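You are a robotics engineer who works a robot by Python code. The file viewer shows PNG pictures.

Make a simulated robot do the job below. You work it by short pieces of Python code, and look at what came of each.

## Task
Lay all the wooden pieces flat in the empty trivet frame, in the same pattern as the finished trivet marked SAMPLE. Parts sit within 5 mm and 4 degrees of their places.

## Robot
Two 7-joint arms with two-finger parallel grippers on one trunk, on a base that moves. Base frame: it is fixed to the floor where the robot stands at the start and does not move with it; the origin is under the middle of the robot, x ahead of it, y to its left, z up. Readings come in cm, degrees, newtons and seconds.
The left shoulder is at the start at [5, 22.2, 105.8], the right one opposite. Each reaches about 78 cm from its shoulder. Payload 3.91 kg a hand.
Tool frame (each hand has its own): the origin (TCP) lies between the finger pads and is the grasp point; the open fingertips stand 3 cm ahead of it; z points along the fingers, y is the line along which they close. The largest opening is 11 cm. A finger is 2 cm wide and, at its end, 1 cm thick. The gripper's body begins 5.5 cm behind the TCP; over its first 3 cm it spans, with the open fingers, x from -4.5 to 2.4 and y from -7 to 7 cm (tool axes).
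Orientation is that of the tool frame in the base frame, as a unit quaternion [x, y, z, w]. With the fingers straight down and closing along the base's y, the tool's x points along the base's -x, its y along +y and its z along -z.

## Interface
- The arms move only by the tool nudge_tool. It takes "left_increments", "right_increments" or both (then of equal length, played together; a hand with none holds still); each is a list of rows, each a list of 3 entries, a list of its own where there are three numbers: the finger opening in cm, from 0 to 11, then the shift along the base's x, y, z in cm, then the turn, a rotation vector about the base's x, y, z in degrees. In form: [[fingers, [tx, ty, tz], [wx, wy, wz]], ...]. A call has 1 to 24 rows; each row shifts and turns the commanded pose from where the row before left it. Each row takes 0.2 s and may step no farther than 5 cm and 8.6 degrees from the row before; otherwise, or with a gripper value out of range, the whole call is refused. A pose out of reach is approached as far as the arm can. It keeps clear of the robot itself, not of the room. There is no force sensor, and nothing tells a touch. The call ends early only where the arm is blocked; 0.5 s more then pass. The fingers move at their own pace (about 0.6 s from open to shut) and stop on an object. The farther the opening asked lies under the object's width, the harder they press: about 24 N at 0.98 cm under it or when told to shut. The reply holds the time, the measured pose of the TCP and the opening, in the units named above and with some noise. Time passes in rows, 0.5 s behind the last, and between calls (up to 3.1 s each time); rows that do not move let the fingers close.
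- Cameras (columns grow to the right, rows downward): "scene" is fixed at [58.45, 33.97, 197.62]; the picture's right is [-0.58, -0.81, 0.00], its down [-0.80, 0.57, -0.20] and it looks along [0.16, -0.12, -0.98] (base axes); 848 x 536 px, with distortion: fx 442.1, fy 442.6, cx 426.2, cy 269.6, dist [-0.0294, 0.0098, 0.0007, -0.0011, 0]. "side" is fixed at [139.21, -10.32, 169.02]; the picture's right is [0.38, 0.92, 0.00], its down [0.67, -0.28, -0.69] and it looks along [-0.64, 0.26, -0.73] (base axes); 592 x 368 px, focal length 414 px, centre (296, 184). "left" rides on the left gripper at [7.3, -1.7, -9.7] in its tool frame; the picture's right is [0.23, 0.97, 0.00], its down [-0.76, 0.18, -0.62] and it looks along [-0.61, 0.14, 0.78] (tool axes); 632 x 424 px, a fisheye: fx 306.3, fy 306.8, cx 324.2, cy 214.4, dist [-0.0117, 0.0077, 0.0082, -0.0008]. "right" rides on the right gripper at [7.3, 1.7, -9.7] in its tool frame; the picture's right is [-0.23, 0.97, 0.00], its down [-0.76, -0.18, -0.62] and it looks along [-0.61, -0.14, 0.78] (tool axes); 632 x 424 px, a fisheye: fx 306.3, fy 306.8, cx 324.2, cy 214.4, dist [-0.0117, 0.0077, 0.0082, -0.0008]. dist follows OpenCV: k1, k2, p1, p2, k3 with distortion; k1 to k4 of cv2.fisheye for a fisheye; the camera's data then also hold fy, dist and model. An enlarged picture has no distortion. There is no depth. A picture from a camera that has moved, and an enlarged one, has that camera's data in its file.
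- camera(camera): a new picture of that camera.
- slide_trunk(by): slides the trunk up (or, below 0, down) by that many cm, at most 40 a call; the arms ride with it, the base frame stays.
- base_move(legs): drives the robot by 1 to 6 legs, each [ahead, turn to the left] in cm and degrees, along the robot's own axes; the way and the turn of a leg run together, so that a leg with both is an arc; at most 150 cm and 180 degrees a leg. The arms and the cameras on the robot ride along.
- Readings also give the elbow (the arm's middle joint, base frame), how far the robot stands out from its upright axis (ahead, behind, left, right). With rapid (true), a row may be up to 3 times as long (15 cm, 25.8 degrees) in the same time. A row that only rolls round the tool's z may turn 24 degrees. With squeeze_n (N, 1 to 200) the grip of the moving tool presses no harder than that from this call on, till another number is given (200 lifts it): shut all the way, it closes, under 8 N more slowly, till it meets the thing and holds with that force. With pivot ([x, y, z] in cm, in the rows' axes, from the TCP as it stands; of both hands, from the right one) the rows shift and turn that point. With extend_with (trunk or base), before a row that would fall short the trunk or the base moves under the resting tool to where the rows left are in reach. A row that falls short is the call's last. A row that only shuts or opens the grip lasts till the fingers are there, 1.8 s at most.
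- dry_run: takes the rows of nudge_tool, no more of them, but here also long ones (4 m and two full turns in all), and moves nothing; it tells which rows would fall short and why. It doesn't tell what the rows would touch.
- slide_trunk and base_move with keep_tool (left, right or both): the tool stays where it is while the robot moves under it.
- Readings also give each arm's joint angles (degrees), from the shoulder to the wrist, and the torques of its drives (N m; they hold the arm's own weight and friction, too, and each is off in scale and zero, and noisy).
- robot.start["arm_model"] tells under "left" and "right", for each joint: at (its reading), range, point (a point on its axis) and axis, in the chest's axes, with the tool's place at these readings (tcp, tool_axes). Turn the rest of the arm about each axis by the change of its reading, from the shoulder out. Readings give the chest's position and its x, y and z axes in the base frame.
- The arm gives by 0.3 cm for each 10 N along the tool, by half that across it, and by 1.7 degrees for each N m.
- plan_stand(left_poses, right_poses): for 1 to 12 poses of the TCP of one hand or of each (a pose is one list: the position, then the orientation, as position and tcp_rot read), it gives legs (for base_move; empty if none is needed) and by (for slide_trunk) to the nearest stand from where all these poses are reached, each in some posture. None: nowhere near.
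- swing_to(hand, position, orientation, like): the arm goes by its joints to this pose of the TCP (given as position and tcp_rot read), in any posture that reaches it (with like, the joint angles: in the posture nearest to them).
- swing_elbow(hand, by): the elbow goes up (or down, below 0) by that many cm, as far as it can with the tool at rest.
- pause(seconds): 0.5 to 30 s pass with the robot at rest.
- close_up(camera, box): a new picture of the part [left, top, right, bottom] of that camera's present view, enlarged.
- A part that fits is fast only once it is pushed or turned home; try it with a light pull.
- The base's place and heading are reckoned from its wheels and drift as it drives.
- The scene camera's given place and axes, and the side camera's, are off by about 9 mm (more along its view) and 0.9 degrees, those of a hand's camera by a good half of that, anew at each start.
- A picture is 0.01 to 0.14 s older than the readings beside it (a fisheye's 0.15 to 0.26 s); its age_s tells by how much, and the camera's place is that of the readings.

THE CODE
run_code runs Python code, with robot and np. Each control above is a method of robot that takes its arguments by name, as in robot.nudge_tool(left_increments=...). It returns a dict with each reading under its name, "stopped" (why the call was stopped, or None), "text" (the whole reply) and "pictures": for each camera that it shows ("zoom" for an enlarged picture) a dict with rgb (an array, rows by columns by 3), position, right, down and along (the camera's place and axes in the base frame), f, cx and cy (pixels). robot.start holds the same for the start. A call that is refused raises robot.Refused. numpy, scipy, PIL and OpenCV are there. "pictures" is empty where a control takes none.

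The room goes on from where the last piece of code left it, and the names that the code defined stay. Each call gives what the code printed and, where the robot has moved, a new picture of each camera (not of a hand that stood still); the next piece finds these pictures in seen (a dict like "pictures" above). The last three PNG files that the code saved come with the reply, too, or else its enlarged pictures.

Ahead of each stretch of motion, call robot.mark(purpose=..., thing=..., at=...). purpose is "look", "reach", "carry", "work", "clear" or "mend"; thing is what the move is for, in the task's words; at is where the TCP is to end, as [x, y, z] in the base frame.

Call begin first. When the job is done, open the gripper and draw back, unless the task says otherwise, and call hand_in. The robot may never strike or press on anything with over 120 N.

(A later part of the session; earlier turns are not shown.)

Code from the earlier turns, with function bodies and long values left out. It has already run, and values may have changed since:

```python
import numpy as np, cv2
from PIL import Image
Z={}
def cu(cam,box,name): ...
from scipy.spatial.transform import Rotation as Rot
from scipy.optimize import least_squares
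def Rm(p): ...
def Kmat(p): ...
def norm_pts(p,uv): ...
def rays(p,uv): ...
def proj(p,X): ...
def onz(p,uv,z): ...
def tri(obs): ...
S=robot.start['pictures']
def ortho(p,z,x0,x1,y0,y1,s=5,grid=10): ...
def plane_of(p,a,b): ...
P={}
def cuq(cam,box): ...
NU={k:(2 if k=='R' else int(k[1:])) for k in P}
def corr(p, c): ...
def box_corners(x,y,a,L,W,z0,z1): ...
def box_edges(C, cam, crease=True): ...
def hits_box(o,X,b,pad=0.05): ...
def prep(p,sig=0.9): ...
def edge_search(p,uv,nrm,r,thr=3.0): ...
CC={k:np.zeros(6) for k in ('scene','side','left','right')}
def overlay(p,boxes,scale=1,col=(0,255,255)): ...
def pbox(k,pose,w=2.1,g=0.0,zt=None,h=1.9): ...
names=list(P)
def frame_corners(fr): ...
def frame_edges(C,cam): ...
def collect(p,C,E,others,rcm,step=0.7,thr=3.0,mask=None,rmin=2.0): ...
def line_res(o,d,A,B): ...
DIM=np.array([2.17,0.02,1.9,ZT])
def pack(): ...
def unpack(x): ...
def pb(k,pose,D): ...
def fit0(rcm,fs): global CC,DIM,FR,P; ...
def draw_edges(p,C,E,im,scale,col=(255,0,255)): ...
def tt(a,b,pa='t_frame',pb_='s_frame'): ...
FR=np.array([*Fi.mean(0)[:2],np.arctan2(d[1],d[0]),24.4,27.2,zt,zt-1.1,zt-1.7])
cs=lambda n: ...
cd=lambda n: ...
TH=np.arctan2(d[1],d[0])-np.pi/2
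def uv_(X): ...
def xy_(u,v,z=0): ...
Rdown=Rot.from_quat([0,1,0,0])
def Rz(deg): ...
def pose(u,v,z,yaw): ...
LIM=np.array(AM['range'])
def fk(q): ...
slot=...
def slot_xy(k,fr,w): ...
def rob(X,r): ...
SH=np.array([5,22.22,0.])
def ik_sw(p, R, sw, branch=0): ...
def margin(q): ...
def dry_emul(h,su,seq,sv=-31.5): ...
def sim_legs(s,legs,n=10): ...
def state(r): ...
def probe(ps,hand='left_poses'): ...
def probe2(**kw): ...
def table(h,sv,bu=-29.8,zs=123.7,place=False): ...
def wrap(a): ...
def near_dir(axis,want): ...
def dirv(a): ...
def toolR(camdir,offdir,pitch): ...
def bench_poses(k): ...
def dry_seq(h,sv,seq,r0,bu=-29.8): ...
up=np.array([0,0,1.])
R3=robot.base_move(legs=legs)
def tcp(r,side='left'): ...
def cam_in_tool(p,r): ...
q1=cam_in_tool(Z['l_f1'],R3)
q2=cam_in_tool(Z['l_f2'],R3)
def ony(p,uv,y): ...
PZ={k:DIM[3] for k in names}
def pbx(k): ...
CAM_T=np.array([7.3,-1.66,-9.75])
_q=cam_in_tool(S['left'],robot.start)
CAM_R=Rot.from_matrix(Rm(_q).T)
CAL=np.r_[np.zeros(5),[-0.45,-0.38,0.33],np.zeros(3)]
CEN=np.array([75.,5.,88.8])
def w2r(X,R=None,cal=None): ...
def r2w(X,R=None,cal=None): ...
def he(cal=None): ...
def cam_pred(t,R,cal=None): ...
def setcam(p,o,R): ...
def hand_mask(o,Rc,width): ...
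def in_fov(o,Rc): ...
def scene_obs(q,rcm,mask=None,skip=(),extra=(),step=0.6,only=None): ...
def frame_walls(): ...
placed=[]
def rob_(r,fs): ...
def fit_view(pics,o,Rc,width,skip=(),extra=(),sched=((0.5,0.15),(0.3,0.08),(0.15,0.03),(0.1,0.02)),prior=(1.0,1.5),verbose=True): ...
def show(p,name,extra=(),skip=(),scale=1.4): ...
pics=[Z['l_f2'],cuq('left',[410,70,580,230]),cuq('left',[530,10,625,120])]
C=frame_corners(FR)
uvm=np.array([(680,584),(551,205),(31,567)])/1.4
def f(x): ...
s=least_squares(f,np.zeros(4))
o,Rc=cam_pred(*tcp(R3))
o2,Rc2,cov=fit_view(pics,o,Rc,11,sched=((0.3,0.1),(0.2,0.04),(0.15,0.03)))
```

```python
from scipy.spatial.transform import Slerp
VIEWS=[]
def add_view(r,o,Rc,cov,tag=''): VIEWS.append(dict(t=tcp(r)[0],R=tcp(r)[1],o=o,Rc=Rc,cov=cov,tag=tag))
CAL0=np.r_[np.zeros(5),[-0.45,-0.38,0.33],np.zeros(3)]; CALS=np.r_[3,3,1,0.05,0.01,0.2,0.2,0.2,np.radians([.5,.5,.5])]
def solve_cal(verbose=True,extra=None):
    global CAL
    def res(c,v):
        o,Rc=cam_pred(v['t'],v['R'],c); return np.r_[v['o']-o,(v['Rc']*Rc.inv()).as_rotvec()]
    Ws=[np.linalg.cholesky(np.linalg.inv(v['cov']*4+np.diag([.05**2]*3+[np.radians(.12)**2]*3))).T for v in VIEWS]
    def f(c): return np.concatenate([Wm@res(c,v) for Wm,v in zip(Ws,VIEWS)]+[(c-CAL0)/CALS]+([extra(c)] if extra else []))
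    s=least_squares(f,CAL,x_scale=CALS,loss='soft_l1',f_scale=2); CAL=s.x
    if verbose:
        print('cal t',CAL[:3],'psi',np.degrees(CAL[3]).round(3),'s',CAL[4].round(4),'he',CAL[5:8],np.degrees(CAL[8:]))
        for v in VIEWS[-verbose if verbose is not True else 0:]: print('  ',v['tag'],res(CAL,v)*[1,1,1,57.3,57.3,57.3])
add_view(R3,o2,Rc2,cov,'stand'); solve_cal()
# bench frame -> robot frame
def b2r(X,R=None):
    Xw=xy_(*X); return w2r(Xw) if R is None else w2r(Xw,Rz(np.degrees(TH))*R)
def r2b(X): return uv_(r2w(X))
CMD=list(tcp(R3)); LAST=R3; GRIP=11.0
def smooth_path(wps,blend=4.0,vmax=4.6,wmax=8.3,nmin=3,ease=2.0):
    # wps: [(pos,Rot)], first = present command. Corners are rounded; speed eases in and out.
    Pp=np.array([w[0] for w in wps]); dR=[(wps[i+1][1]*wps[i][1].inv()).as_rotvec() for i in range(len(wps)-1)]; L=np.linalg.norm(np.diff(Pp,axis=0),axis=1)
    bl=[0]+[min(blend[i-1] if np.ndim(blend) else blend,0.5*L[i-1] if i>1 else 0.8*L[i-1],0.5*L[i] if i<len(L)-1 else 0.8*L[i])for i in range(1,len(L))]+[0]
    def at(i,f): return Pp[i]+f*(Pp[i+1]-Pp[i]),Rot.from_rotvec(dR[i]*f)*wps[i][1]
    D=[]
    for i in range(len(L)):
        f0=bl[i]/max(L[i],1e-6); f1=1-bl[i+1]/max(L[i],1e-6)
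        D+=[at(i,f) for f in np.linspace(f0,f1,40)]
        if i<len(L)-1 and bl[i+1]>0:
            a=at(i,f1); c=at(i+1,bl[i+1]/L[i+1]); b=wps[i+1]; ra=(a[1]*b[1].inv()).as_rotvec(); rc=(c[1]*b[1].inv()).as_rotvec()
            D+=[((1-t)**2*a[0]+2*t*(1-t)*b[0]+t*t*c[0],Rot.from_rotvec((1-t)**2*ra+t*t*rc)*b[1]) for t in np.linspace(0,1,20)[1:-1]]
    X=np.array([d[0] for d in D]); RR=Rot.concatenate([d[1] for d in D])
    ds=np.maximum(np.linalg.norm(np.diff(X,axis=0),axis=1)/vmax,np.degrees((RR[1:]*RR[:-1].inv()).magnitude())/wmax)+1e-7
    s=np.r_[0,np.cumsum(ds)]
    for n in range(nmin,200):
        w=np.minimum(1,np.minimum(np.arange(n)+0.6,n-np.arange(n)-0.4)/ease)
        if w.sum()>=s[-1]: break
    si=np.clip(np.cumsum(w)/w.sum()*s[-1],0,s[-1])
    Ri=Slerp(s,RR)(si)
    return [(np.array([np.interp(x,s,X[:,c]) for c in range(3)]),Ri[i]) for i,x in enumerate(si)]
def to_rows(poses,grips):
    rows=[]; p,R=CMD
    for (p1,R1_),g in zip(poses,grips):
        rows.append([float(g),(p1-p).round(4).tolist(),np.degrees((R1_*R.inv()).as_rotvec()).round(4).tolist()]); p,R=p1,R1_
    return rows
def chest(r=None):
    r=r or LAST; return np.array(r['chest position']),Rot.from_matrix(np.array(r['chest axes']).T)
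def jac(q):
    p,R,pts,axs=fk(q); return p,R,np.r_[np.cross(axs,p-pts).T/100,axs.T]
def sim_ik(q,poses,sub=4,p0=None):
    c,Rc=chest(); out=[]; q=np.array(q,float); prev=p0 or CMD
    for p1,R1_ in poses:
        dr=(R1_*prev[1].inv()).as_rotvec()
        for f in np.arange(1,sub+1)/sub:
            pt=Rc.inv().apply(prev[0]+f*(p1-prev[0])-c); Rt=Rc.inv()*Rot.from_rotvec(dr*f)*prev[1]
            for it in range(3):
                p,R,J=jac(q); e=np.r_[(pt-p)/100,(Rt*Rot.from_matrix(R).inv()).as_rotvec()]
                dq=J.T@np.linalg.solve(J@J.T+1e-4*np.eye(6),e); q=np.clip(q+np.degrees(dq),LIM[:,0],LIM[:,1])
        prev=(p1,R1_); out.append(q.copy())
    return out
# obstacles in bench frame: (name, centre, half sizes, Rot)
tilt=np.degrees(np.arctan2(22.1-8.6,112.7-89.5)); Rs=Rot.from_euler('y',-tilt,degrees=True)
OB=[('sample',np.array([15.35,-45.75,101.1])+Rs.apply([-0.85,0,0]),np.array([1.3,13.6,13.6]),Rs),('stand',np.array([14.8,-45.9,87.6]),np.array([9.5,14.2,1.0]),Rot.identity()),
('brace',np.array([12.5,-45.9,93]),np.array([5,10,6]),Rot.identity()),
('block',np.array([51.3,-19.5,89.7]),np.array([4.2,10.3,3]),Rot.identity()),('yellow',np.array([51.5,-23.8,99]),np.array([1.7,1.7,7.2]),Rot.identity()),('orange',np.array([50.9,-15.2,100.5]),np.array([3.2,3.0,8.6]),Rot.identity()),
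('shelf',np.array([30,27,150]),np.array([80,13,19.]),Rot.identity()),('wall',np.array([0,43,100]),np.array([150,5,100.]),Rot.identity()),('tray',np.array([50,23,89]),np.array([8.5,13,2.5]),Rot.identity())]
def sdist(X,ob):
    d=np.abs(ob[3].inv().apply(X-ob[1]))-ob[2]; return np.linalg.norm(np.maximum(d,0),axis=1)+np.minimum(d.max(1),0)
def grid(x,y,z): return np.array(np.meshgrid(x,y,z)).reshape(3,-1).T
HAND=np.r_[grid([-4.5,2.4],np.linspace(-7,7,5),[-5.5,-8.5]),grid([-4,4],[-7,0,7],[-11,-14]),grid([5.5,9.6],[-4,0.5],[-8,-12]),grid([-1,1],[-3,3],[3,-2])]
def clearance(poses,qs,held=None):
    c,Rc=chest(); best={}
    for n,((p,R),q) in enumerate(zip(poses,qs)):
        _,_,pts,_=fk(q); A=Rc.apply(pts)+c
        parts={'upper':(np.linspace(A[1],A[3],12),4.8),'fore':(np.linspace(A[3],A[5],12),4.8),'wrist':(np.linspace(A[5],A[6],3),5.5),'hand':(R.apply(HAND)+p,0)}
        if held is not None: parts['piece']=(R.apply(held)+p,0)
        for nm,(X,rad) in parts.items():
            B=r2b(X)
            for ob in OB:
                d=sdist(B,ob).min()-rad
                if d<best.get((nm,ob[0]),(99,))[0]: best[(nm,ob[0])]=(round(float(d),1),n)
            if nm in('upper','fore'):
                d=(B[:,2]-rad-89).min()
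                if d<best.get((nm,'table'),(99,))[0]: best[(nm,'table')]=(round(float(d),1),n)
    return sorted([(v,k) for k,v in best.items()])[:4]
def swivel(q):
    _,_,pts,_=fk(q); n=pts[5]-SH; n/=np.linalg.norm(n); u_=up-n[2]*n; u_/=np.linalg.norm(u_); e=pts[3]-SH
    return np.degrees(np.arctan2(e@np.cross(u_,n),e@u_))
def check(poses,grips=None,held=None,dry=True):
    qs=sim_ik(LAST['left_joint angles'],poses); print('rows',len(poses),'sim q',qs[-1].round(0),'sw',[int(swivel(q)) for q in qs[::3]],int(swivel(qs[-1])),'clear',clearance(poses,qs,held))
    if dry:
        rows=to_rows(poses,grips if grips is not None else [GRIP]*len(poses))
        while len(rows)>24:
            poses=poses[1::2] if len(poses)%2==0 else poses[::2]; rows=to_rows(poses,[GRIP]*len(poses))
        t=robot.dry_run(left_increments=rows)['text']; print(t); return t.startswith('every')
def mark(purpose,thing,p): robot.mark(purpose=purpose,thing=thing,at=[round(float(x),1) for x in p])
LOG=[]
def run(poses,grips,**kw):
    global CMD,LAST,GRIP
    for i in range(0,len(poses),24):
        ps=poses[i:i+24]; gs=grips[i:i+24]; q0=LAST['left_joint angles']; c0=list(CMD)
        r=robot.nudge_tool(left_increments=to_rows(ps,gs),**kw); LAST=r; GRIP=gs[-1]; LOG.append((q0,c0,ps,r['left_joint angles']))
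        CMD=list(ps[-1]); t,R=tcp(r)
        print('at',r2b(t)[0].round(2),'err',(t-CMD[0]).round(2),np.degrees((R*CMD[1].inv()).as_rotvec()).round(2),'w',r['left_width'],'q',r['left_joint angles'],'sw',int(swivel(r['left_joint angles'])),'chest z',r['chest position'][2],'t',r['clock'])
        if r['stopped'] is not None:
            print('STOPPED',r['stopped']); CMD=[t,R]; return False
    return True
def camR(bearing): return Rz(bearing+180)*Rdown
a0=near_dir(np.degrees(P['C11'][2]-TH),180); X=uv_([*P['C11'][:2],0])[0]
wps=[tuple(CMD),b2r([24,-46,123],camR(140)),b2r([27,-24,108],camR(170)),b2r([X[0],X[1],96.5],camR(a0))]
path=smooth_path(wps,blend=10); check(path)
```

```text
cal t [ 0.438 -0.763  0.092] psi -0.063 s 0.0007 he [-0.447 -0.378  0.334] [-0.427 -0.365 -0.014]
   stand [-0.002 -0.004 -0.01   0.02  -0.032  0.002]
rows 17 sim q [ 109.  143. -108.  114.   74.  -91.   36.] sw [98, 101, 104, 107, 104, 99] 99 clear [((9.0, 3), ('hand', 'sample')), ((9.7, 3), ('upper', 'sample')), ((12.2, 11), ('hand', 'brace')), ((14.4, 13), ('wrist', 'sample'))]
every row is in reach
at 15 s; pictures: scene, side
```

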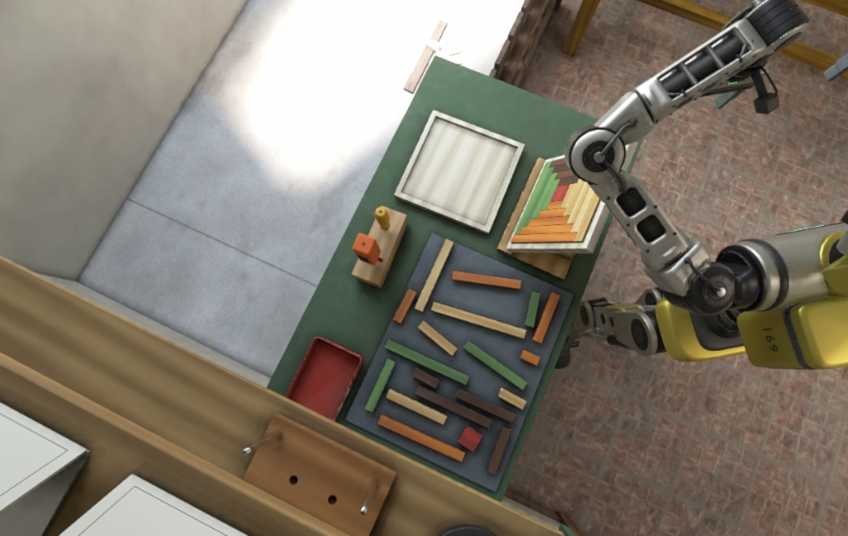

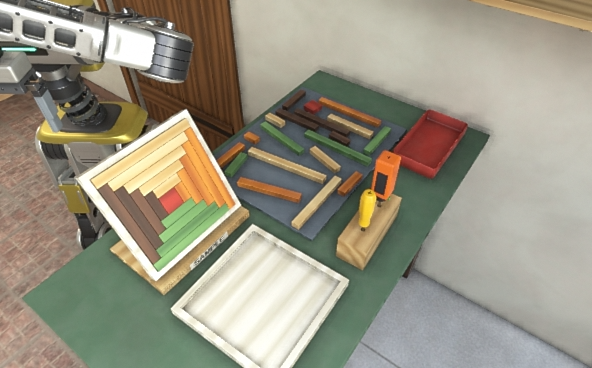

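```python
def tiles(boxes): return [cuq('left',b) for b in boxes]
TL=[[20,40,230,260],[150,0,330,150],[300,0,480,150],[420,40,620,280],[215,110,445,310]]
def look(tag,skip=(),extra=(),sched=((0.4,0.12),(0.25,0.06),(0.12,0.03),(0.08,0.02)),add=True):
    global PICS,VO,VR
    PICS=tiles(TL); o,Rc=cam_pred(*tcp(LAST))
    VO,VR,cov=fit_view(PICS,o,Rc,LAST['left_width'],skip,extra,sched)
    if add: add_view(LAST,VO,VR,cov,tag)
mark('reach','longest cream strip',path[-1][0])
g=np.linspace(11,3.4,len(path)+1)[1:].round(2)
run(path[:9],g[:9])
look('way in'); solve_cal()
show(setcam(PICS[1],VO,VR),'a.png',scale=1); show(setcam(PICS[4],VO,VR),'b.png',scale=1)
```

```text
at [ 25.13 -36.52 116.54] err [-0.16 -0.03 -0.03] [-0.    0.11  0.13] w 7.02 q [120.5, 94.9, -95.0, 111.4, 97.4, -114.7, 46.0] sw 107 chest z 123.75 t 17.1
view n 851 med 0.0201 inl 0.75 d [-0.678 -0.135 -0.24 ] [-0.1   -0.586 -0.576] sd [0.024 0.028 0.034 0.048 0.035 0.013]
cal t [ 0.985 -0.671  0.031] psi -0.809 s 0.0046 he [-0.318 -0.26   0.331] [-0.308 -0.556  1.006]
   stand [ 0.098 -0.029  0.114  0.201  0.093  0.276]
   way in [-0.109 -0.075 -0.156  0.005 -0.393 -0.302]
at 17 s; pictures: scene, left, side, a.png, b.png
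```

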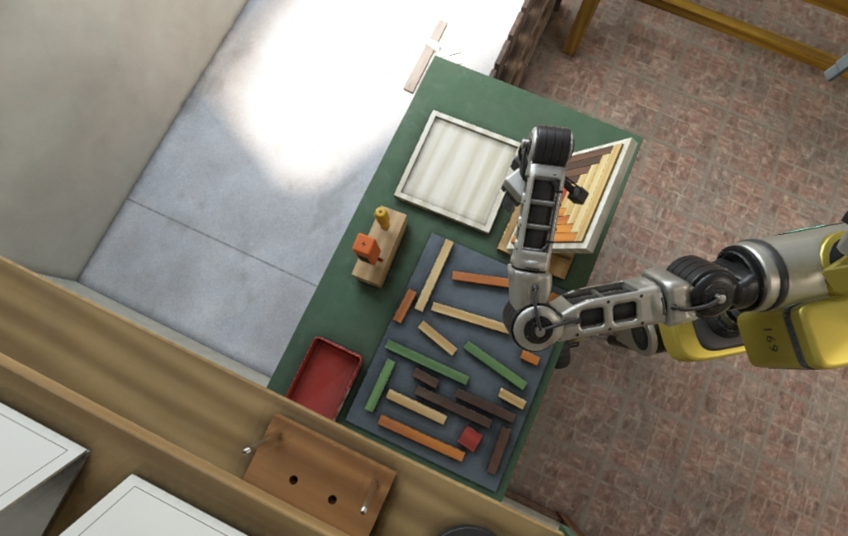

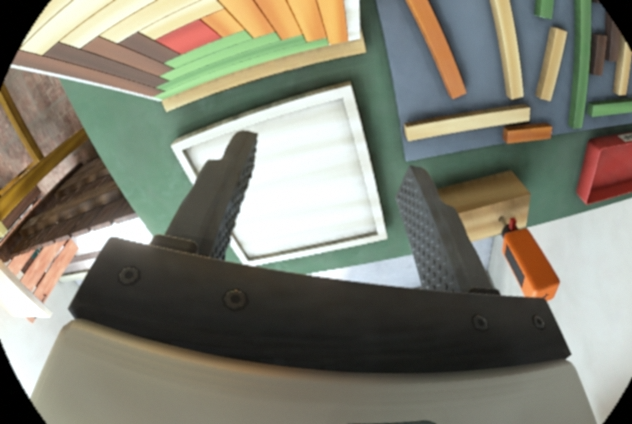

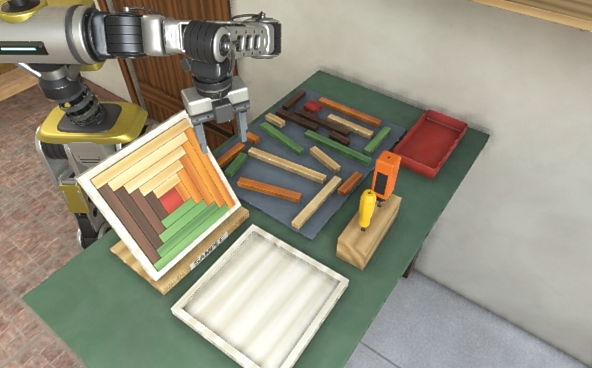

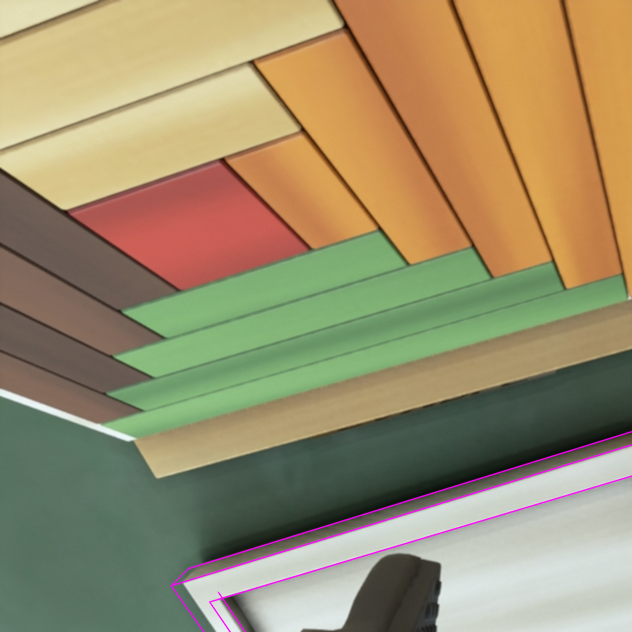

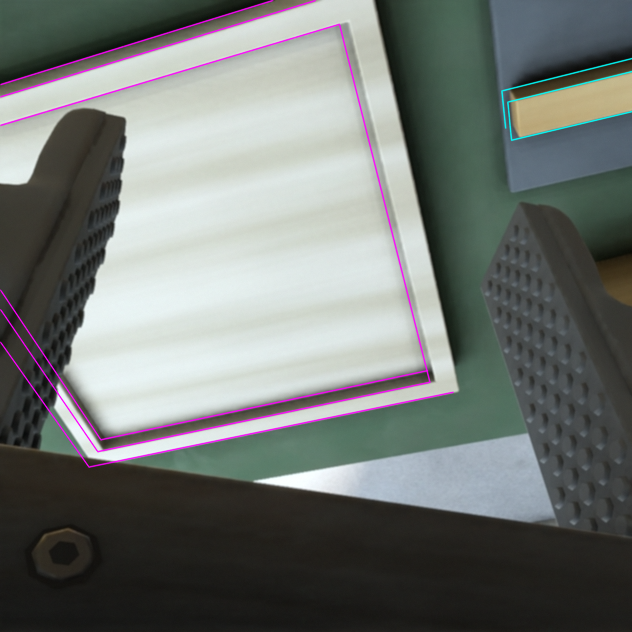

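```python
VIEWS.pop(); solve_cal(0)
old=PICS; PICS=tiles(TL); print(old[0]['position'],PICS[0]['position'],old[0]['age_s'],PICS[0]['age_s'],np.abs(old[1]['rgb'].astype(int)-PICS[1]['rgb']).mean())
def tcp_from_pic(p):
    R=Rot.from_matrix(Rm(p).T)*CAM_R.inv(); return p['position']-R.apply(CAM_T),R
print(tcp(LAST)[0],tcp_from_pic(PICS[0])[0],tcp_from_pic(LAST['pictures']['left'])[0],CMD[0])
def score_view(pics,o,Rc,width,skip=()):
    hm=hand_mask(o,Rc,width); fm=in_fov(o,Rc); n=0
    for p in pics:
        q=setcam(p,o,Rc); a,b,uv,K=scene_obs(q,0.08,lambda X:hm(X)&fm(X),skip)
        if len(uv): n+=(np.abs(line_res(o,rays(q,uv),a,b))<0.025).sum()
    return n
o,Rc=cam_pred(*tcp(LAST)); best=None
for dx in (-0.7,0,0.7):
    for dy in (-0.7,0,0.7):
        o2,R2_,cov=fit_view(PICS,o+[dx,dy,0],Rc,7.0,sched=((0.4,0.12),(0.25,0.06),(0.12,0.03)),verbose=False); s=score_view(PICS,o2,R2_,7.0); print(dx,dy,s,o2-o,np.degrees((R2_*Rc.inv()).as_rotvec()))
        if best is None or s>best[0]: best=(s,o2,R2_,cov)
_,VO,VR,cov=best
show(setcam(PICS[3],VO,VR),'a.png',scale=1); show(setcam(PICS[4],VO,VR),'b.png',scale=1)
```

```text
[ 67.88  -1.73 126.27] [ 67.88  -1.73 126.27] 0.203 0.203 11.036286419110185
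Traceback (most recent call last):
  File "code39", line 6, in <module>
    print(tcp(LAST)[0],tcp_from_pic(PICS[0])[0],tcp_from_pic(LAST['pictures']['left'])[0],CMD[0])
                                                             ~~~~~~~~~~~~~~~~^^^^^^^^
KeyError: 'left'
at 17 s; pictures: 175_zoom.png, 176_zoom.png, 177_zoom.png
```

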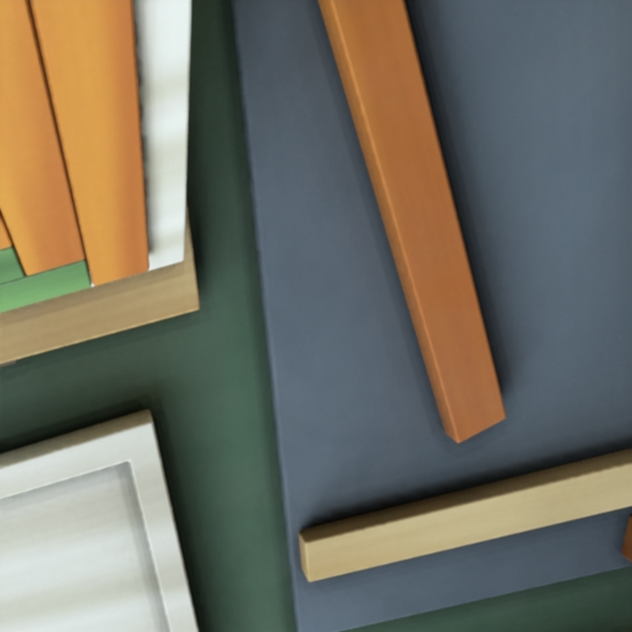

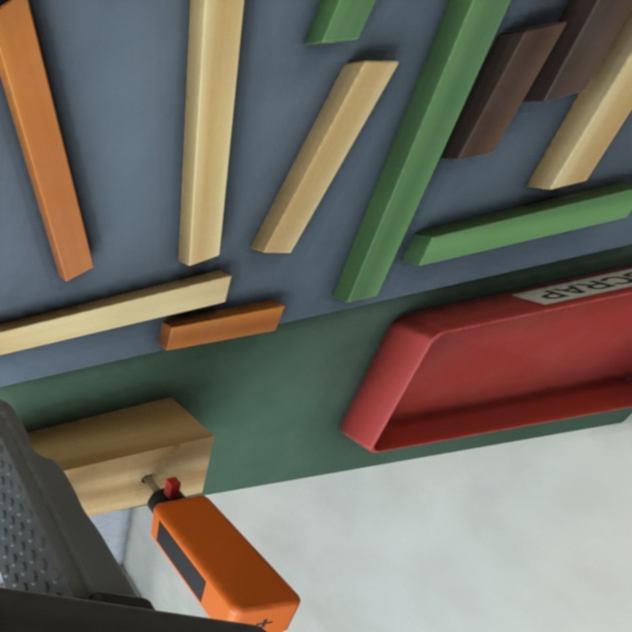

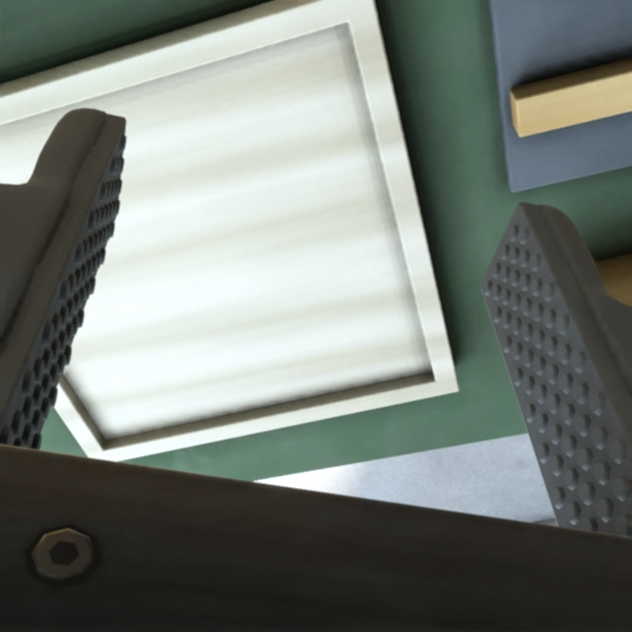

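```python
RD=[]
def settle():
    global LAST,RD
    a=LAST; LAST=robot.pause(seconds=0.5); RD=[a,LAST]
settle(); print(tcp(RD[0])[0]-CMD[0],tcp(RD[1])[0]-CMD[0],LAST['clock'])
PICS=tiles(TL)
def score_view(pics,o,Rc,width,skip=()):
    hm=hand_mask(o,Rc,width); fm=in_fov(o,Rc); n=0
    for p in pics:
        q=setcam(p,o,Rc); a,b,uv,K=scene_obs(q,0.08,lambda X:hm(X)&fm(X),skip)
        if len(uv): n+=(np.abs(line_res(o,rays(q,uv),a,b))<0.025).sum()
    return n
o,Rc=cam_pred(*tcp(LAST)); best=None
for dx in (-0.7,0,0.7):
    for dy in (-0.7,0,0.7):
        o2,R2_,cov=fit_view(PICS,o+[dx,dy,0],Rc,7.0,sched=((0.4,0.12),(0.25,0.06),(0.12,0.03)),verbose=False); s=score_view(PICS,o2,R2_,7.0); print(dx,dy,s,o2-o,np.degrees((R2_*Rc.inv()).as_rotvec()))
        if best is None or s>best[0]: best=(s,o2,R2_,cov)
_,VO,VR,cov=best
show(setcam(PICS[3],VO,VR),'a.png',scale=1); show(setcam(PICS[4],VO,VR),'b.png',scale=1)
```

```text
[-0.162 -0.03  -0.032] [-0.122 -0.17  -0.182] 17.6
-0.7 -0.7 314 [-0.188 -0.849 -0.155] [0.325 0.53  0.328]
-0.7 0 468 [-0.759  0.007 -0.29 ] [ 0.212 -0.696 -0.052]
-0.7 0.7 431 [-0.444  0.072  0.362] [0.269 0.191 0.264]
0 -0.7 904 [-0.252 -0.261  0.184] [-0.057 -0.146  0.05 ]
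0 0 902 [-0.253 -0.264  0.182] [-0.053 -0.149  0.051]
0 0.7 176 [0.537 1.028 0.088] [-0.586  0.672 -0.242]
0.7 -0.7 168 [-0.141 -1.06  -0.669] [ 0.78  -0.764 -0.549]
0.7 0 266 [0.816 0.291 0.115] [-0.25   0.678 -0.099]
0.7 0.7 237 [0.53  0.714 0.349] [-0.399 -0.353 -0.122]
at 18 s; pictures: scene, side, a.png, b.png
```

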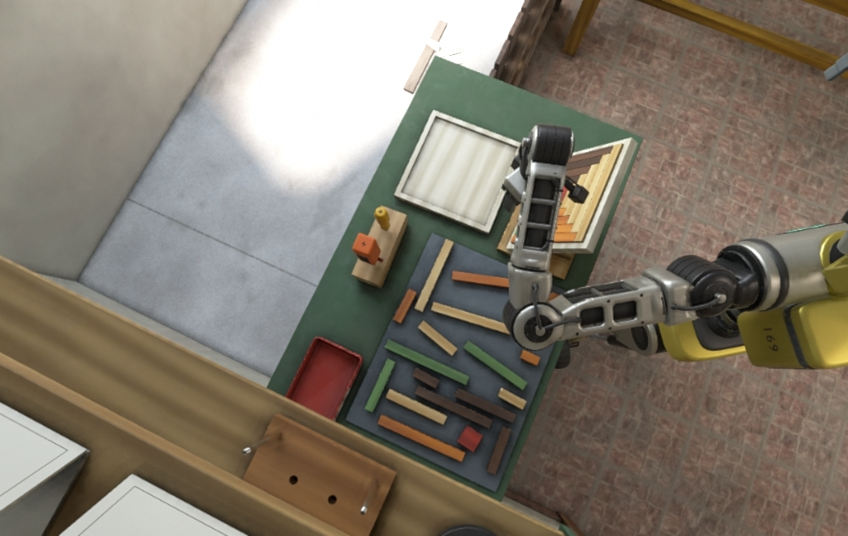

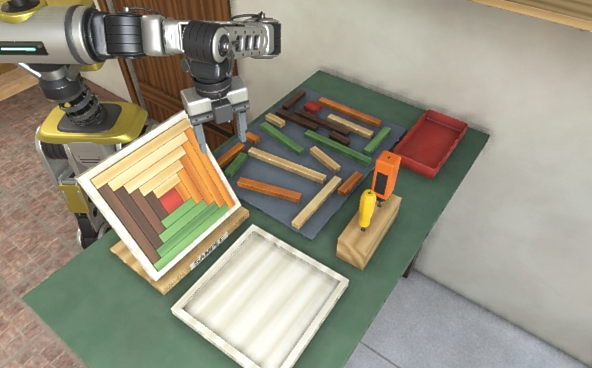

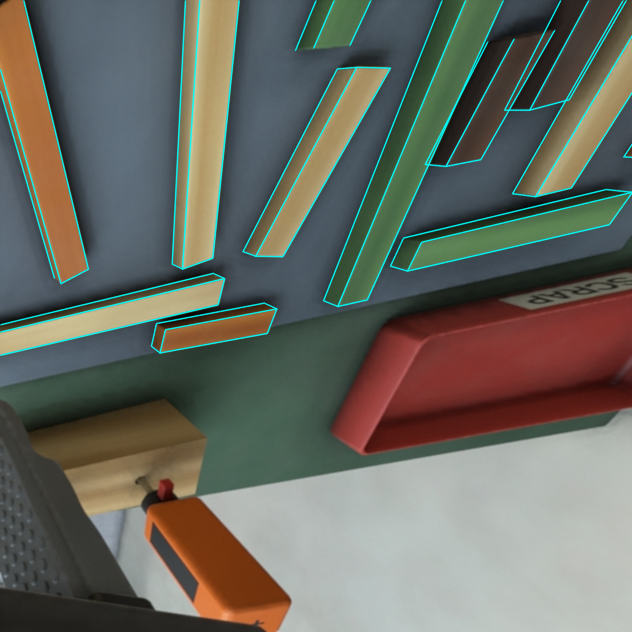

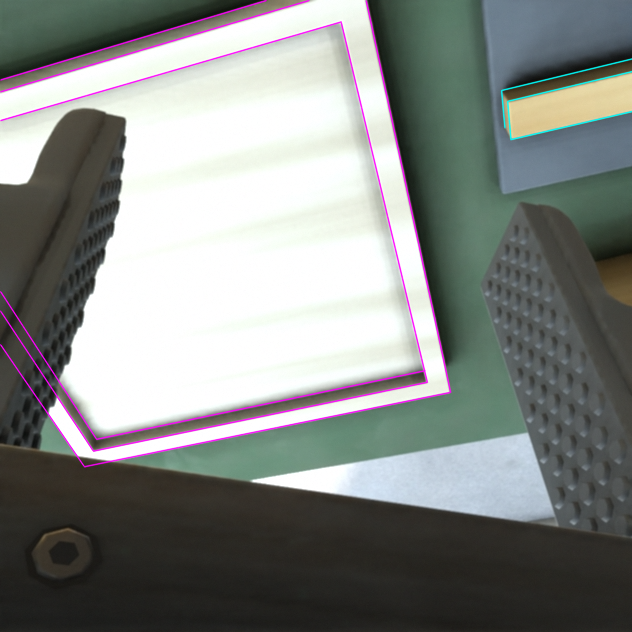

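```python
def add_view(r,o,Rc,cov,tag=''): VIEWS.append(dict(t=CMD[0].copy(),R=CMD[1],rd=[tcp(x) for x in RD],o=o,Rc=Rc,cov=cov,tag=tag,q=LAST['left_joint angles']))
add_view(LAST,VO,VR,cov,'way in'); solve_cal()
Z['f7a']=cuq('left',[200,110,290,200]); Z['f7b']=cuq('left',[370,150,460,240]); W7=np.mean([x['left_width'] for x in RD])
def look(tag,skip=(),extra=(),sched=((0.3,0.1),(0.2,0.05),(0.1,0.025),(0.07,0.015)),add=True):
    global PICS,VO,VR
    PICS=tiles(TL); o,Rc=cam_pred(*CMD)
    VO,VR,cov=fit_view(PICS,o,Rc,LAST['left_width'],skip,extra,sched)
    if add: add_view(LAST,VO,VR,cov,tag)
wps=[tuple(CMD),b2r([27,-24,108],camR(170)),b2r([X[0],X[1],95.5],camR(a0))]
path=smooth_path(wps,blend=8)
if check(path):
    mark('reach','longest cream strip',path[-1][0])
    run(path,np.linspace(7,3.4,len(path)+1)[1:].round(2)); settle()
    look('C11 hover'); solve_cal()
    Z['f3']=cuq('left',[250,120,400,270]); W3=np.mean([x['left_width'] for x in RD])
    show(setcam(PICS[4],VO,VR),'a.png',scale=1)
    Image.fromarray(np.hstack([Z['f7a']['rgb'],Z['f7b']['rgb']])).save('b.png'); Image.fromarray(Z['f3']['rgb']).save('c.png')
```

```text
cal t [ 0.785 -0.255 -0.402] psi -0.515 s 0.0133 he [-0.335 -0.328  0.314] [-0.478 -0.305  0.315]
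   stand [-0.029  0.077  0.07  -0.053 -0.066 -0.122]
   way in [-0.015 -0.024 -0.019  0.002  0.022  0.059]
rows 10 sim q [ 114.  144. -110.  111.   70.  -92.   33.] sw [107, 109, 105, 102] 102 clear [((9.3, 3), ('hand', 'sample')), ((11.1, 0), ('upper', 'sample')), ((12.3, 3), ('hand', 'brace')), ((14.2, 6), ('wrist', 'sample'))]
every row is in reach
at [ 21.38 -12.9   95.48] err [-0.1   0.11 -0.02] [-0.15  0.07 -0.23] w 3.41 q [95.5, 138.5, -108.9, 111.0, 80.5, -77.4, 35.9] sw 84 chest z 123.47 t 20.1
view n 627 med 0.0138 inl 0.82 d [0.172 0.398 0.114] [-0.095 -0.028 -0.188] sd [0.015 0.007 0.007 0.024 0.031 0.021]
cal t [ 1.013 -0.405 -0.522] psi -0.287 s 0.015 he [-0.667 -0.413  0.309] [-0.415 -0.286  0.172]
   stand [ 0.049  0.026  0.028 -0.003 -0.11  -0.036]
   way in [-0.108 -0.147 -0.077  0.066  0.007  0.144]
   C11 hover [ 0.018  0.054  0.019 -0.034 -0.004 -0.103]
at 21 s; pictures: scene, left, side, a.png, b.png, c.png
```

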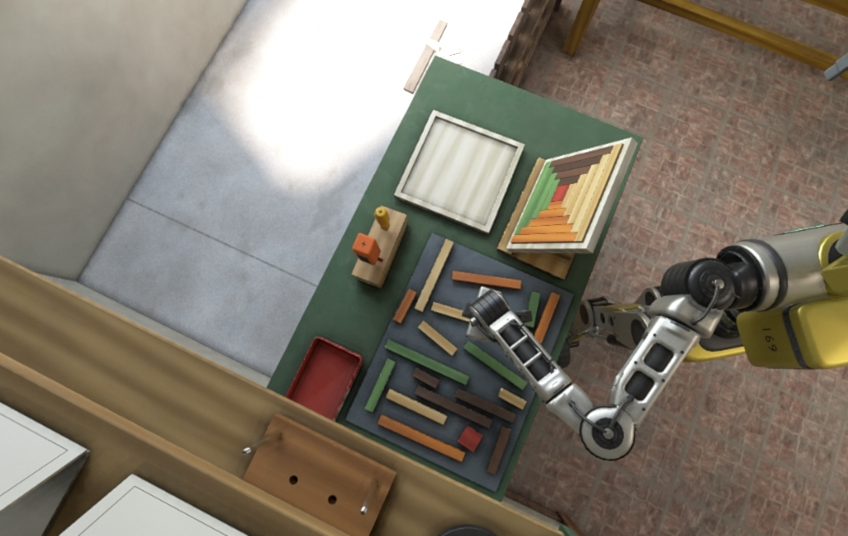

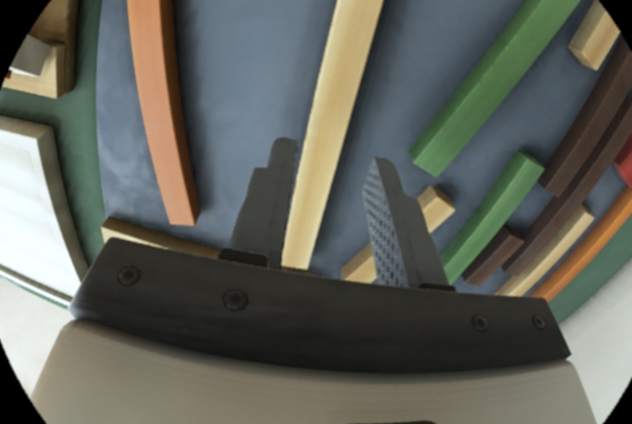

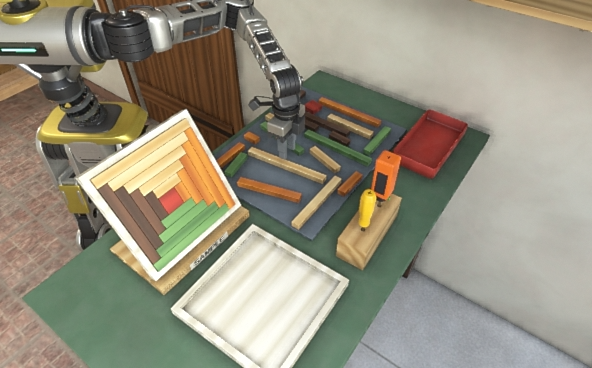

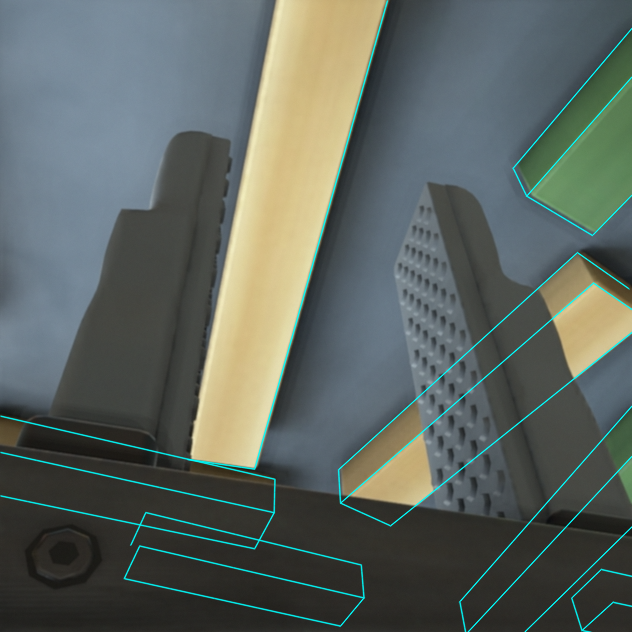

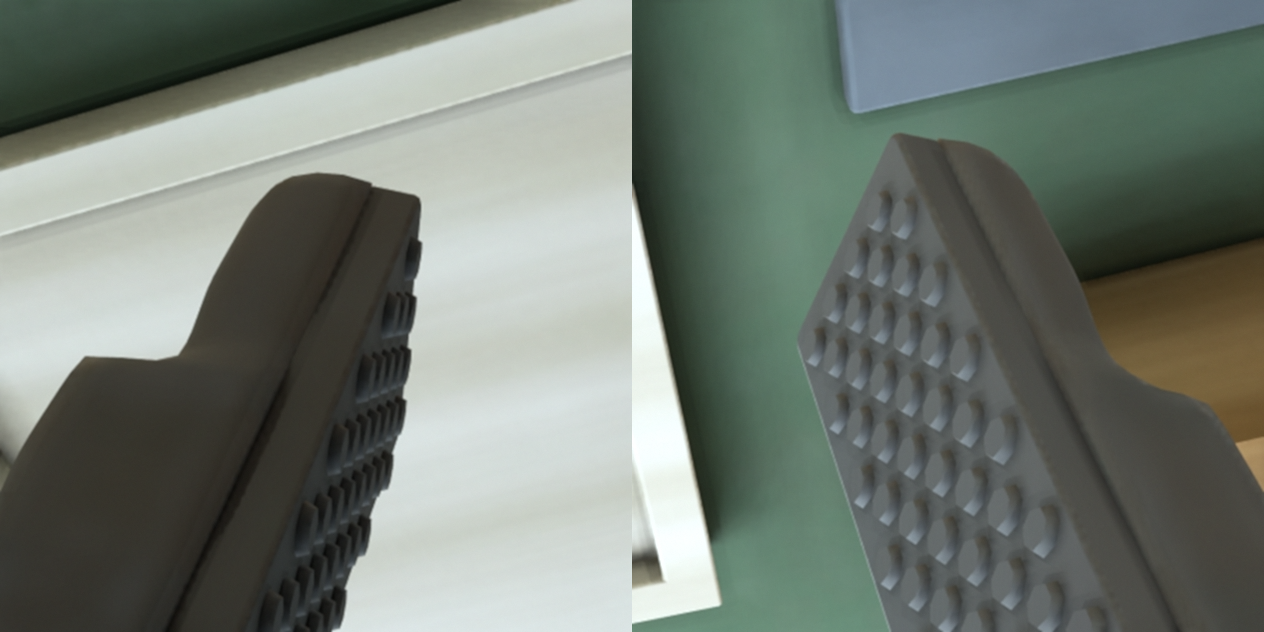

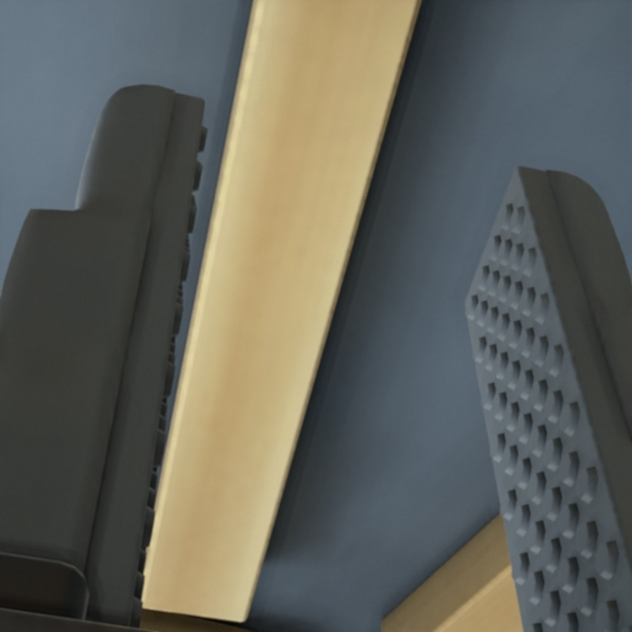

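```python
FO=[(Z['l_f1'],(458,147),11.0,-1,1),(Z['l_f1'],(459,279),11.0,-1,-1),(Z['l_f2'],(167,112),11.0,1,1),(Z['l_f2'],(107,214),11.0,1,-1),
(Z['f7a'],(420,197),W7,-1,1),(Z['f7b'],(265,132),W7,1,1),(Z['f7b'],(165,343),W7,1,-1),(Z['f3'],(204,98),W3,-1,1),(Z['f3'],(519,166),W3,1,1),(Z['f3'],(465,302),W3,1,-1)]
def fres(c,b,xh):
    ht,hr=he(c); out=[]
    for p,uv,w,sy,sx in FO:
        out+=list((proj(setcam(p,ht,hr),[sx*xh,sy*(w/2+b),3])[0]-uv)/p['f']*15/0.02)
    return np.array(out)
def f(x):
    c=CAL.copy(); c[5:11]=x[:6]; return np.r_[fres(c,x[6],x[7]),np.degrees(x[3:6]-CAL[8:11])/0.15]
s=least_squares(f,np.r_[CAL[5:11],0.1,0.95]); print(s.x[:3],np.degrees(s.x[3:6]),s.x[6:],s.fun*0.02, np.sqrt(np.diag(np.linalg.inv(s.jac.T@s.jac))))
FB,FX=s.x[6:]
_sc=solve_cal
def solve_cal2(v=True): _sc(v,extra=lambda c: fres(c,FB,FX))
solve_cal2()
for v in VIEWS[1:]: print(v['tag'],np.mean([a for a,b in v['rd']],0)-v['t'],np.mean([np.degrees((b*v['R'].inv()).as_rotvec()) for a,b in v['rd']],0))
def tool_seen():
    ht,hr=he(); Rt=VR*hr.inv(); return VO-Rt.apply(ht)/(1+CAL[4]),Rt
tw,Rw=tool_seen(); print(uv_(tw),Rw.as_matrix())
```

```text
[-0.465 -0.367  0.358] [-0.362 -0.306  0.055] [0.091 0.959] [ 0.001 -0.02   0.001  0.012 -0.004 -0.021 -0.001  0.018 -0.005  0.004 -0.007  0.008  0.02  -0.032  0.002  0.018 -0.016 -0.     0.014  0.014  0.007
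 -0.003 -0.016] [0.042 0.037 0.051 0.002 0.003 0.002 0.016 0.008]
cal t [ 0.787 -0.403 -0.502] psi -0.158 s 0.0124 he [-0.472 -0.375  0.358] [-0.386 -0.285  0.038]
   stand [ 0.101 -0.025 -0.027  0.024 -0.123 -0.042]
   way in [-0.103 -0.172 -0.107  0.096  0.008  0.139]
   C11 hover [ 0.001  0.075  0.045 -0.009  0.013 -0.108]
way in [-0.142 -0.1   -0.107] [0.053 0.173 0.133]
C11 hover [-0.094  0.106 -0.007] [-0.145  0.072 -0.234]
[[ 21.649 -12.811  95.647]] [[-0.794 -0.608 -0.   ]
 [-0.608  0.794 -0.   ]
 [ 0.     0.    -1.   ]]
at 21 s; pictures: none, as the robot has not moved
```

```python
def meanpose(l): return np.mean([a for a,b in l],0),Rot.concatenate([b for a,b in l]).mean()
def add_view(r,o,Rc,cov,tag=''):
    t,R=meanpose([tcp(x) for x in RD]); VIEWS.append(dict(t=t,R=R,cmd=tuple(CMD),rd=[tcp(x) for x in RD],o=o,Rc=Rc,cov=cov,tag=tag,q=LAST['left_joint angles']))
for v in VIEWS[1:]:
    v['cmd']=(v['t'],v['R']); v['t'],v['R']=meanpose(v['rd'])
solve_cal2()
def rescale():
    global FR,DIM,VO
    s=1+CAL[4]; sc=lambda X:(np.array(X)-CEN[:len(X)])*s+CEN[:len(X)]; sz=lambda z:(z-CEN[2])*s+CEN[2]
    for k in P: P[k]=np.r_[sc(P[k][:2]),P[k][2]]; PZ[k]=sz(PZ[k])
    FR=np.r_[sc(FR[:2]),FR[2],FR[3:5]*s,sz(FR[5:])]; DIM=np.r_[DIM[:3]*s,sz(DIM[3])]
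    for k in CC: CC[k]=np.r_[sc(S[k]['position']+CC[k][:3])-S[k]['position'],CC[k][3:]]
    for v in VIEWS: v['o']=sc(v['o'])
    VO=sc(VO); CAL[4]=0
rescale(); CALS[4]=0.004; solve_cal2(); print(DIM,FR)
def yaw_b(k,want): return near_dir(np.degrees(P[k][2]-TH),want)
def wR(Rb): return Rz(np.degrees(TH))*Rb
def grip_pose(k,offdir,s,cam,pitch=0,d=0.65,lat=0):
    a=yaw_b(k,offdir); R=wR(toolR(a+(0 if cam>0 else 180),a,pitch)); aw=a+np.degrees(TH)
    tip=np.r_[P[k][:2],PZ[k]-d]+s*dirv(aw)+lat*dirv(aw+90)
    return tip-3*R.as_matrix()[:,2],R
def in_piece(k):
    tw,Rw=tool_seen(); tip=tw+3*Rw.as_matrix()[:,2]; Rp=Rot.from_rotvec([0,0,P[k][2]])
    e=Rp.inv().apply(tip-np.r_[P[k][:2],PZ[k]]); x=Rp.inv().apply(Rw.as_matrix()[:,0])
    print(k,'tip along/lat/z',e,'yaw',round(np.degrees(np.arctan(x[1]/x[0])),2),'tilt',np.degrees(Rp.inv().apply(Rw.as_matrix()[:,2])[:2]))
in_piece('C11')
g=w2r(*grip_pose('C11',180,0,1))
path=smooth_path([tuple(CMD),(g[0]+1.5*up,g[1]),g],blend=1,vmax=1.5)
mark('reach','longest cream strip',g[0]); run(path,[3.4]*len(path)); settle(); look('C11 at'); solve_cal2(); in_piece('C11')
show(setcam(PICS[4],VO,VR),'a.png',scale=1)
q=corr(cuq('side',[245,125,325,175]),CC['side']); Image.fromarray(q['rgb']).save('b.png')
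```

```text
cal t [ 0.707 -0.365 -0.556] psi -0.157 s 0.0134 he [-0.445 -0.386  0.374] [-0.418 -0.412  0.007]
   stand [ 0.038 -0.026 -0.016  0.047  0.007 -0.071]
   way in [-0.057 -0.006 -0.019  0.004 -0.04  -0.023]
   C11 hover [0.02  0.002 0.011 0.032 0.023 0.097]
cal t [ 0.712 -0.363 -0.564] psi -0.155 s 0.0002 he [-0.446 -0.386  0.374] [-0.419 -0.412  0.006]
   stand [ 0.04  -0.033 -0.012  0.046  0.007 -0.071]
   way in [-0.056 -0.006 -0.017  0.004 -0.041 -0.023]
   C11 hover [0.019 0.006 0.007 0.032 0.023 0.097]
[ 2.204  0.046  1.45  88.835] [94.729 -0.026  0.562 24.386 27.121 88.769 87.612 86.675]
C11 tip along/lat/z [-0.258 -0.202  3.916] yaw -0.5 tilt [0.144 0.031]
at [ 21.29 -12.79  91.15] err [-0.03 -0.04 -0.03] [ 0.   -0.   -0.09] w 3.41 q [95.8, 135.7, -118.7, 107.9, 77.8, -68.1, 37.7] sw 77 chest z 123.63 t 22.1
view n 313 med 0.0139 inl 0.81 d [-0.019  0.086 -0.094] [ 0.042 -0.007 -0.069] sd [0.025 0.013 0.008 0.038 0.06  0.045]
cal t [ 0.684 -0.393 -0.513] psi -0.126 s -0.0009 he [-0.443 -0.392  0.377] [-0.436 -0.43  -0.008]
   stand [ 0.052 -0.024 -0.014  0.038  0.03  -0.055]
   way in [-0.069 -0.026 -0.007 -0.015 -0.024 -0.007]
   C11 hover [ 0.009 -0.04   0.043  0.008  0.026  0.113]
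   C11 at [ 0.013  0.066 -0.046  0.09  -0.039 -0.021]
C11 tip along/lat/z [-0.054 -0.08  -0.749] yaw -0.08 tilt [-0.013 -0.012]
at 23 s; pictures: scene, left, side, a.png, b.png
```

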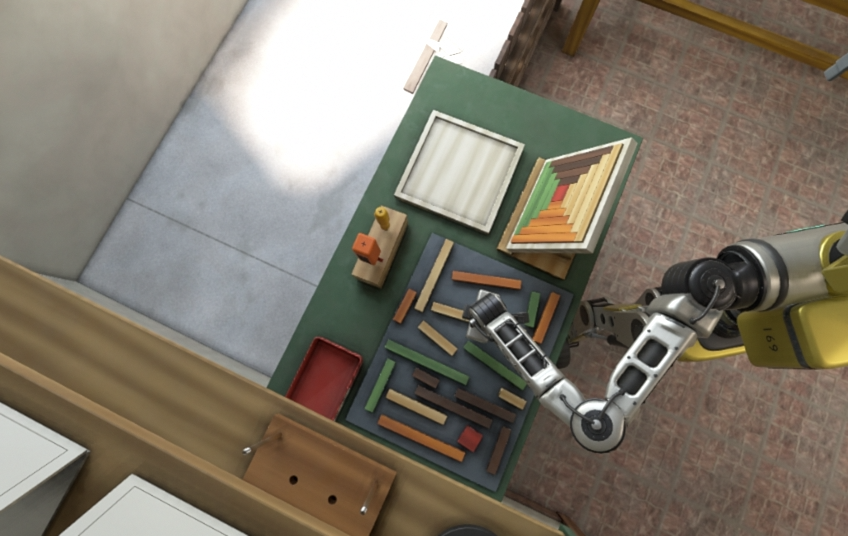

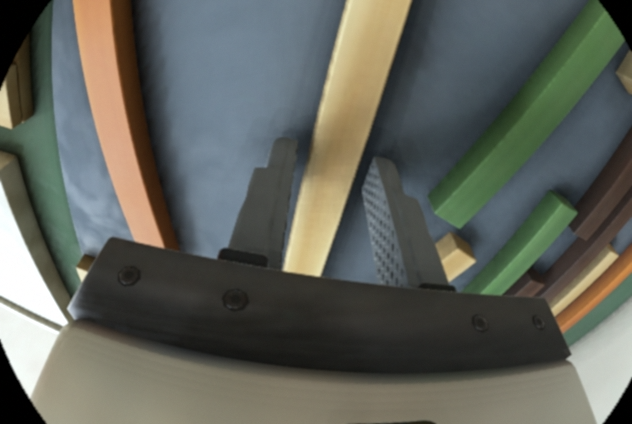

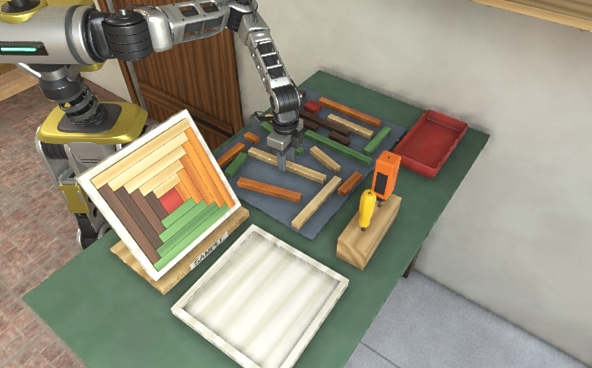

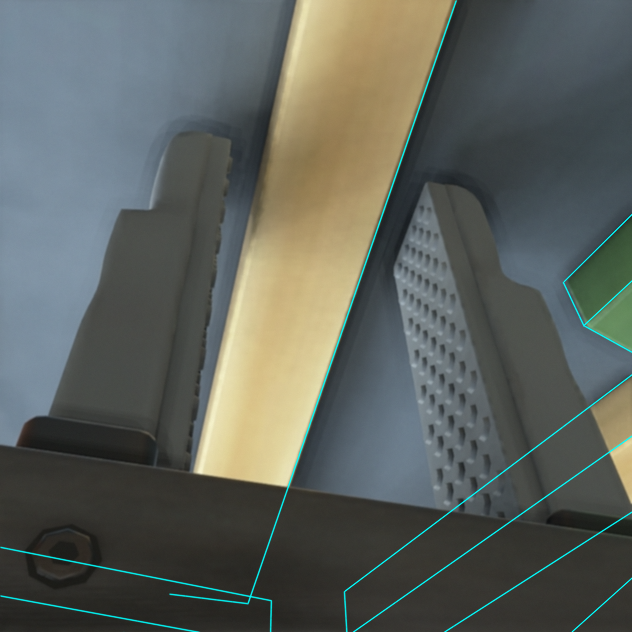

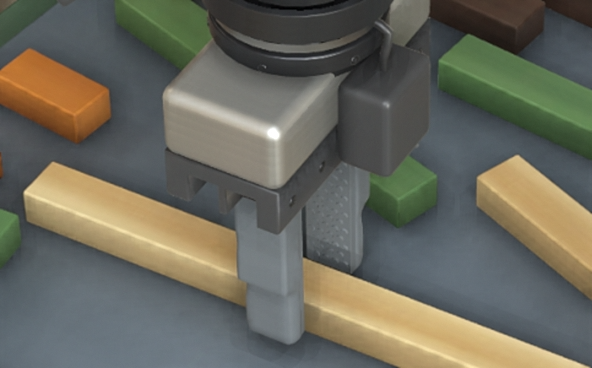

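```python
def dims(k): return NU[k]*DIM[0]-DIM[1],(2 if k=='R' else 1)*DIM[0]-DIM[1],DIM[2]
def local_corners(k):
    L,W,H=dims(k); return box_corners(0,0,0,L,W,-H/2,H/2)
def piece_pose(k): return np.r_[P[k][:2],PZ[k]-DIM[2]/2],Rot.from_rotvec([0,0,P[k][2]])
def set_held(k,tw,Rw):
    global HELD
    c,Rp=piece_pose(k); ct=Rw.inv().apply(c-tw); Rt=Rw.inv()*Rp
    ct[1]=0; x=Rt.as_matrix()[:,0].copy(); x[1]=0; x/=np.linalg.norm(x); y=np.array([0,np.sign(Rt.as_matrix()[1,1]),0])
    HELD=dict(k=k,c=ct,R=Rot.from_matrix(np.c_[x,y,np.cross(x,y)]))
def held_pts():
    L,W,H=dims(HELD['k']); return HELD['R'].apply(grid(np.linspace(-L/2,L/2,9),[-W/2,W/2],[-H/2,H/2]))+HELD['c']
def f2w(a,b):  # frame coords (a along u, b along v) -> W
    return FR[:2]+a*dirv(np.degrees(FR[2]))[:2]+b*dirv(np.degrees(FR[2])+90)[:2]
def w2f(X): return Rot.from_rotvec([0,0,-FR[2]]).apply(np.array(X,float).reshape(-1,3)-[FR[0],FR[1],FR[6]])
def tool_for(k,a,b,zb,cam,roll=0):
    # tool pose (W) that puts the held piece's centre at frame coords (a,b), its lowest edge zb over the floor; cam = bearing of tool x
    L,W,H=dims(k); ax=np.degrees(FR[2])+(90 if slot[k][2]=='v' else 0); best=None
    for ang in (ax,ax+180):
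        Rp=Rz(ang); Rt=Rp*HELD['R'].inv(); d=Rt.as_matrix()[:,0]@dirv(cam+np.degrees(TH))
        if best is None or d>best[0]: best=(d,Rp)
    Rp=best[1]; lean=dirv(np.degrees(FR[2])+(180 if slot[k][2]=='v' else 90))
    Rr=Rot.from_rotvec(np.cross(up,lean)*np.radians(roll)); c=np.r_[f2w(a,b),FR[6]+zb+H/2]
    piv=c+lean*W/2-up*H/2; c=piv+Rr.apply(c-piv); Rt=Rr*Rp*HELD['R'].inv()
    return c-Rt.apply(HELD['c']),Rt
def nominal(k): return (slot[k][0]-5.5)*DIM[0],(slot[k][1]-5.5)*DIM[0]
def mixR(A,B,f): return Rot.from_rotvec((B*A.inv()).as_rotvec()*f)*A
set_held('C11',*tool_seen()); print(HELD['c'])
a,b=nominal('C11'); hov=w2r(*tool_for('C11',a+0.25,b,1.15+0.6,90))
p0,R0=CMD
wps=[tuple(CMD),(p0+3.5*up,R0),(b2r([31,-28,96.5]),mixR(R0,hov[1],0.55)),(hov[0]+2*up,hov[1]),hov]
path=smooth_path(wps,blend=[2.5,8,1.6])
if check(path,held=held_pts()):
    mark('reach','longest cream strip',CMD[0]); run([tuple(CMD)],[1.0])
    mark('carry','longest cream strip',hov[0]); run(path,[1.0]*len(path)); settle()
```

```text
[0.054 0.    2.976]
rows 15 sim q [  91.   70. -115.   86.   92.  -66.  -18.] sw [78, 81, 81, 79, 74] 71 clear [((4.1, 14), ('hand', 'stand')), ((4.3, 11), ('piece', 'stand')), ((5.0, 10), ('piece', 'sample')), ((5.6, 14), ('hand', 'sample'))]
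every row is in reach
at [ 21.3  -12.72  91.11] err [-0.07 -0.03 -0.02] [-0.15  0.07  0.02] w 2.06 q [95.7, 135.8, -118.6, 107.9, 77.8, -68.1, 37.7] sw 77 chest z 123.63 t 23.1
at [ 31.35 -48.18  93.  ] err [ 0.12  0.1  -0.07] [-0.03  0.16 -0.23] w 2.06 q [91.2, 69.3, -115.3, 84.9, 92.8, -65.9, -18.8] sw 71 chest z 123.66 t 26.6
at 27 s; pictures: scene, left, side
```

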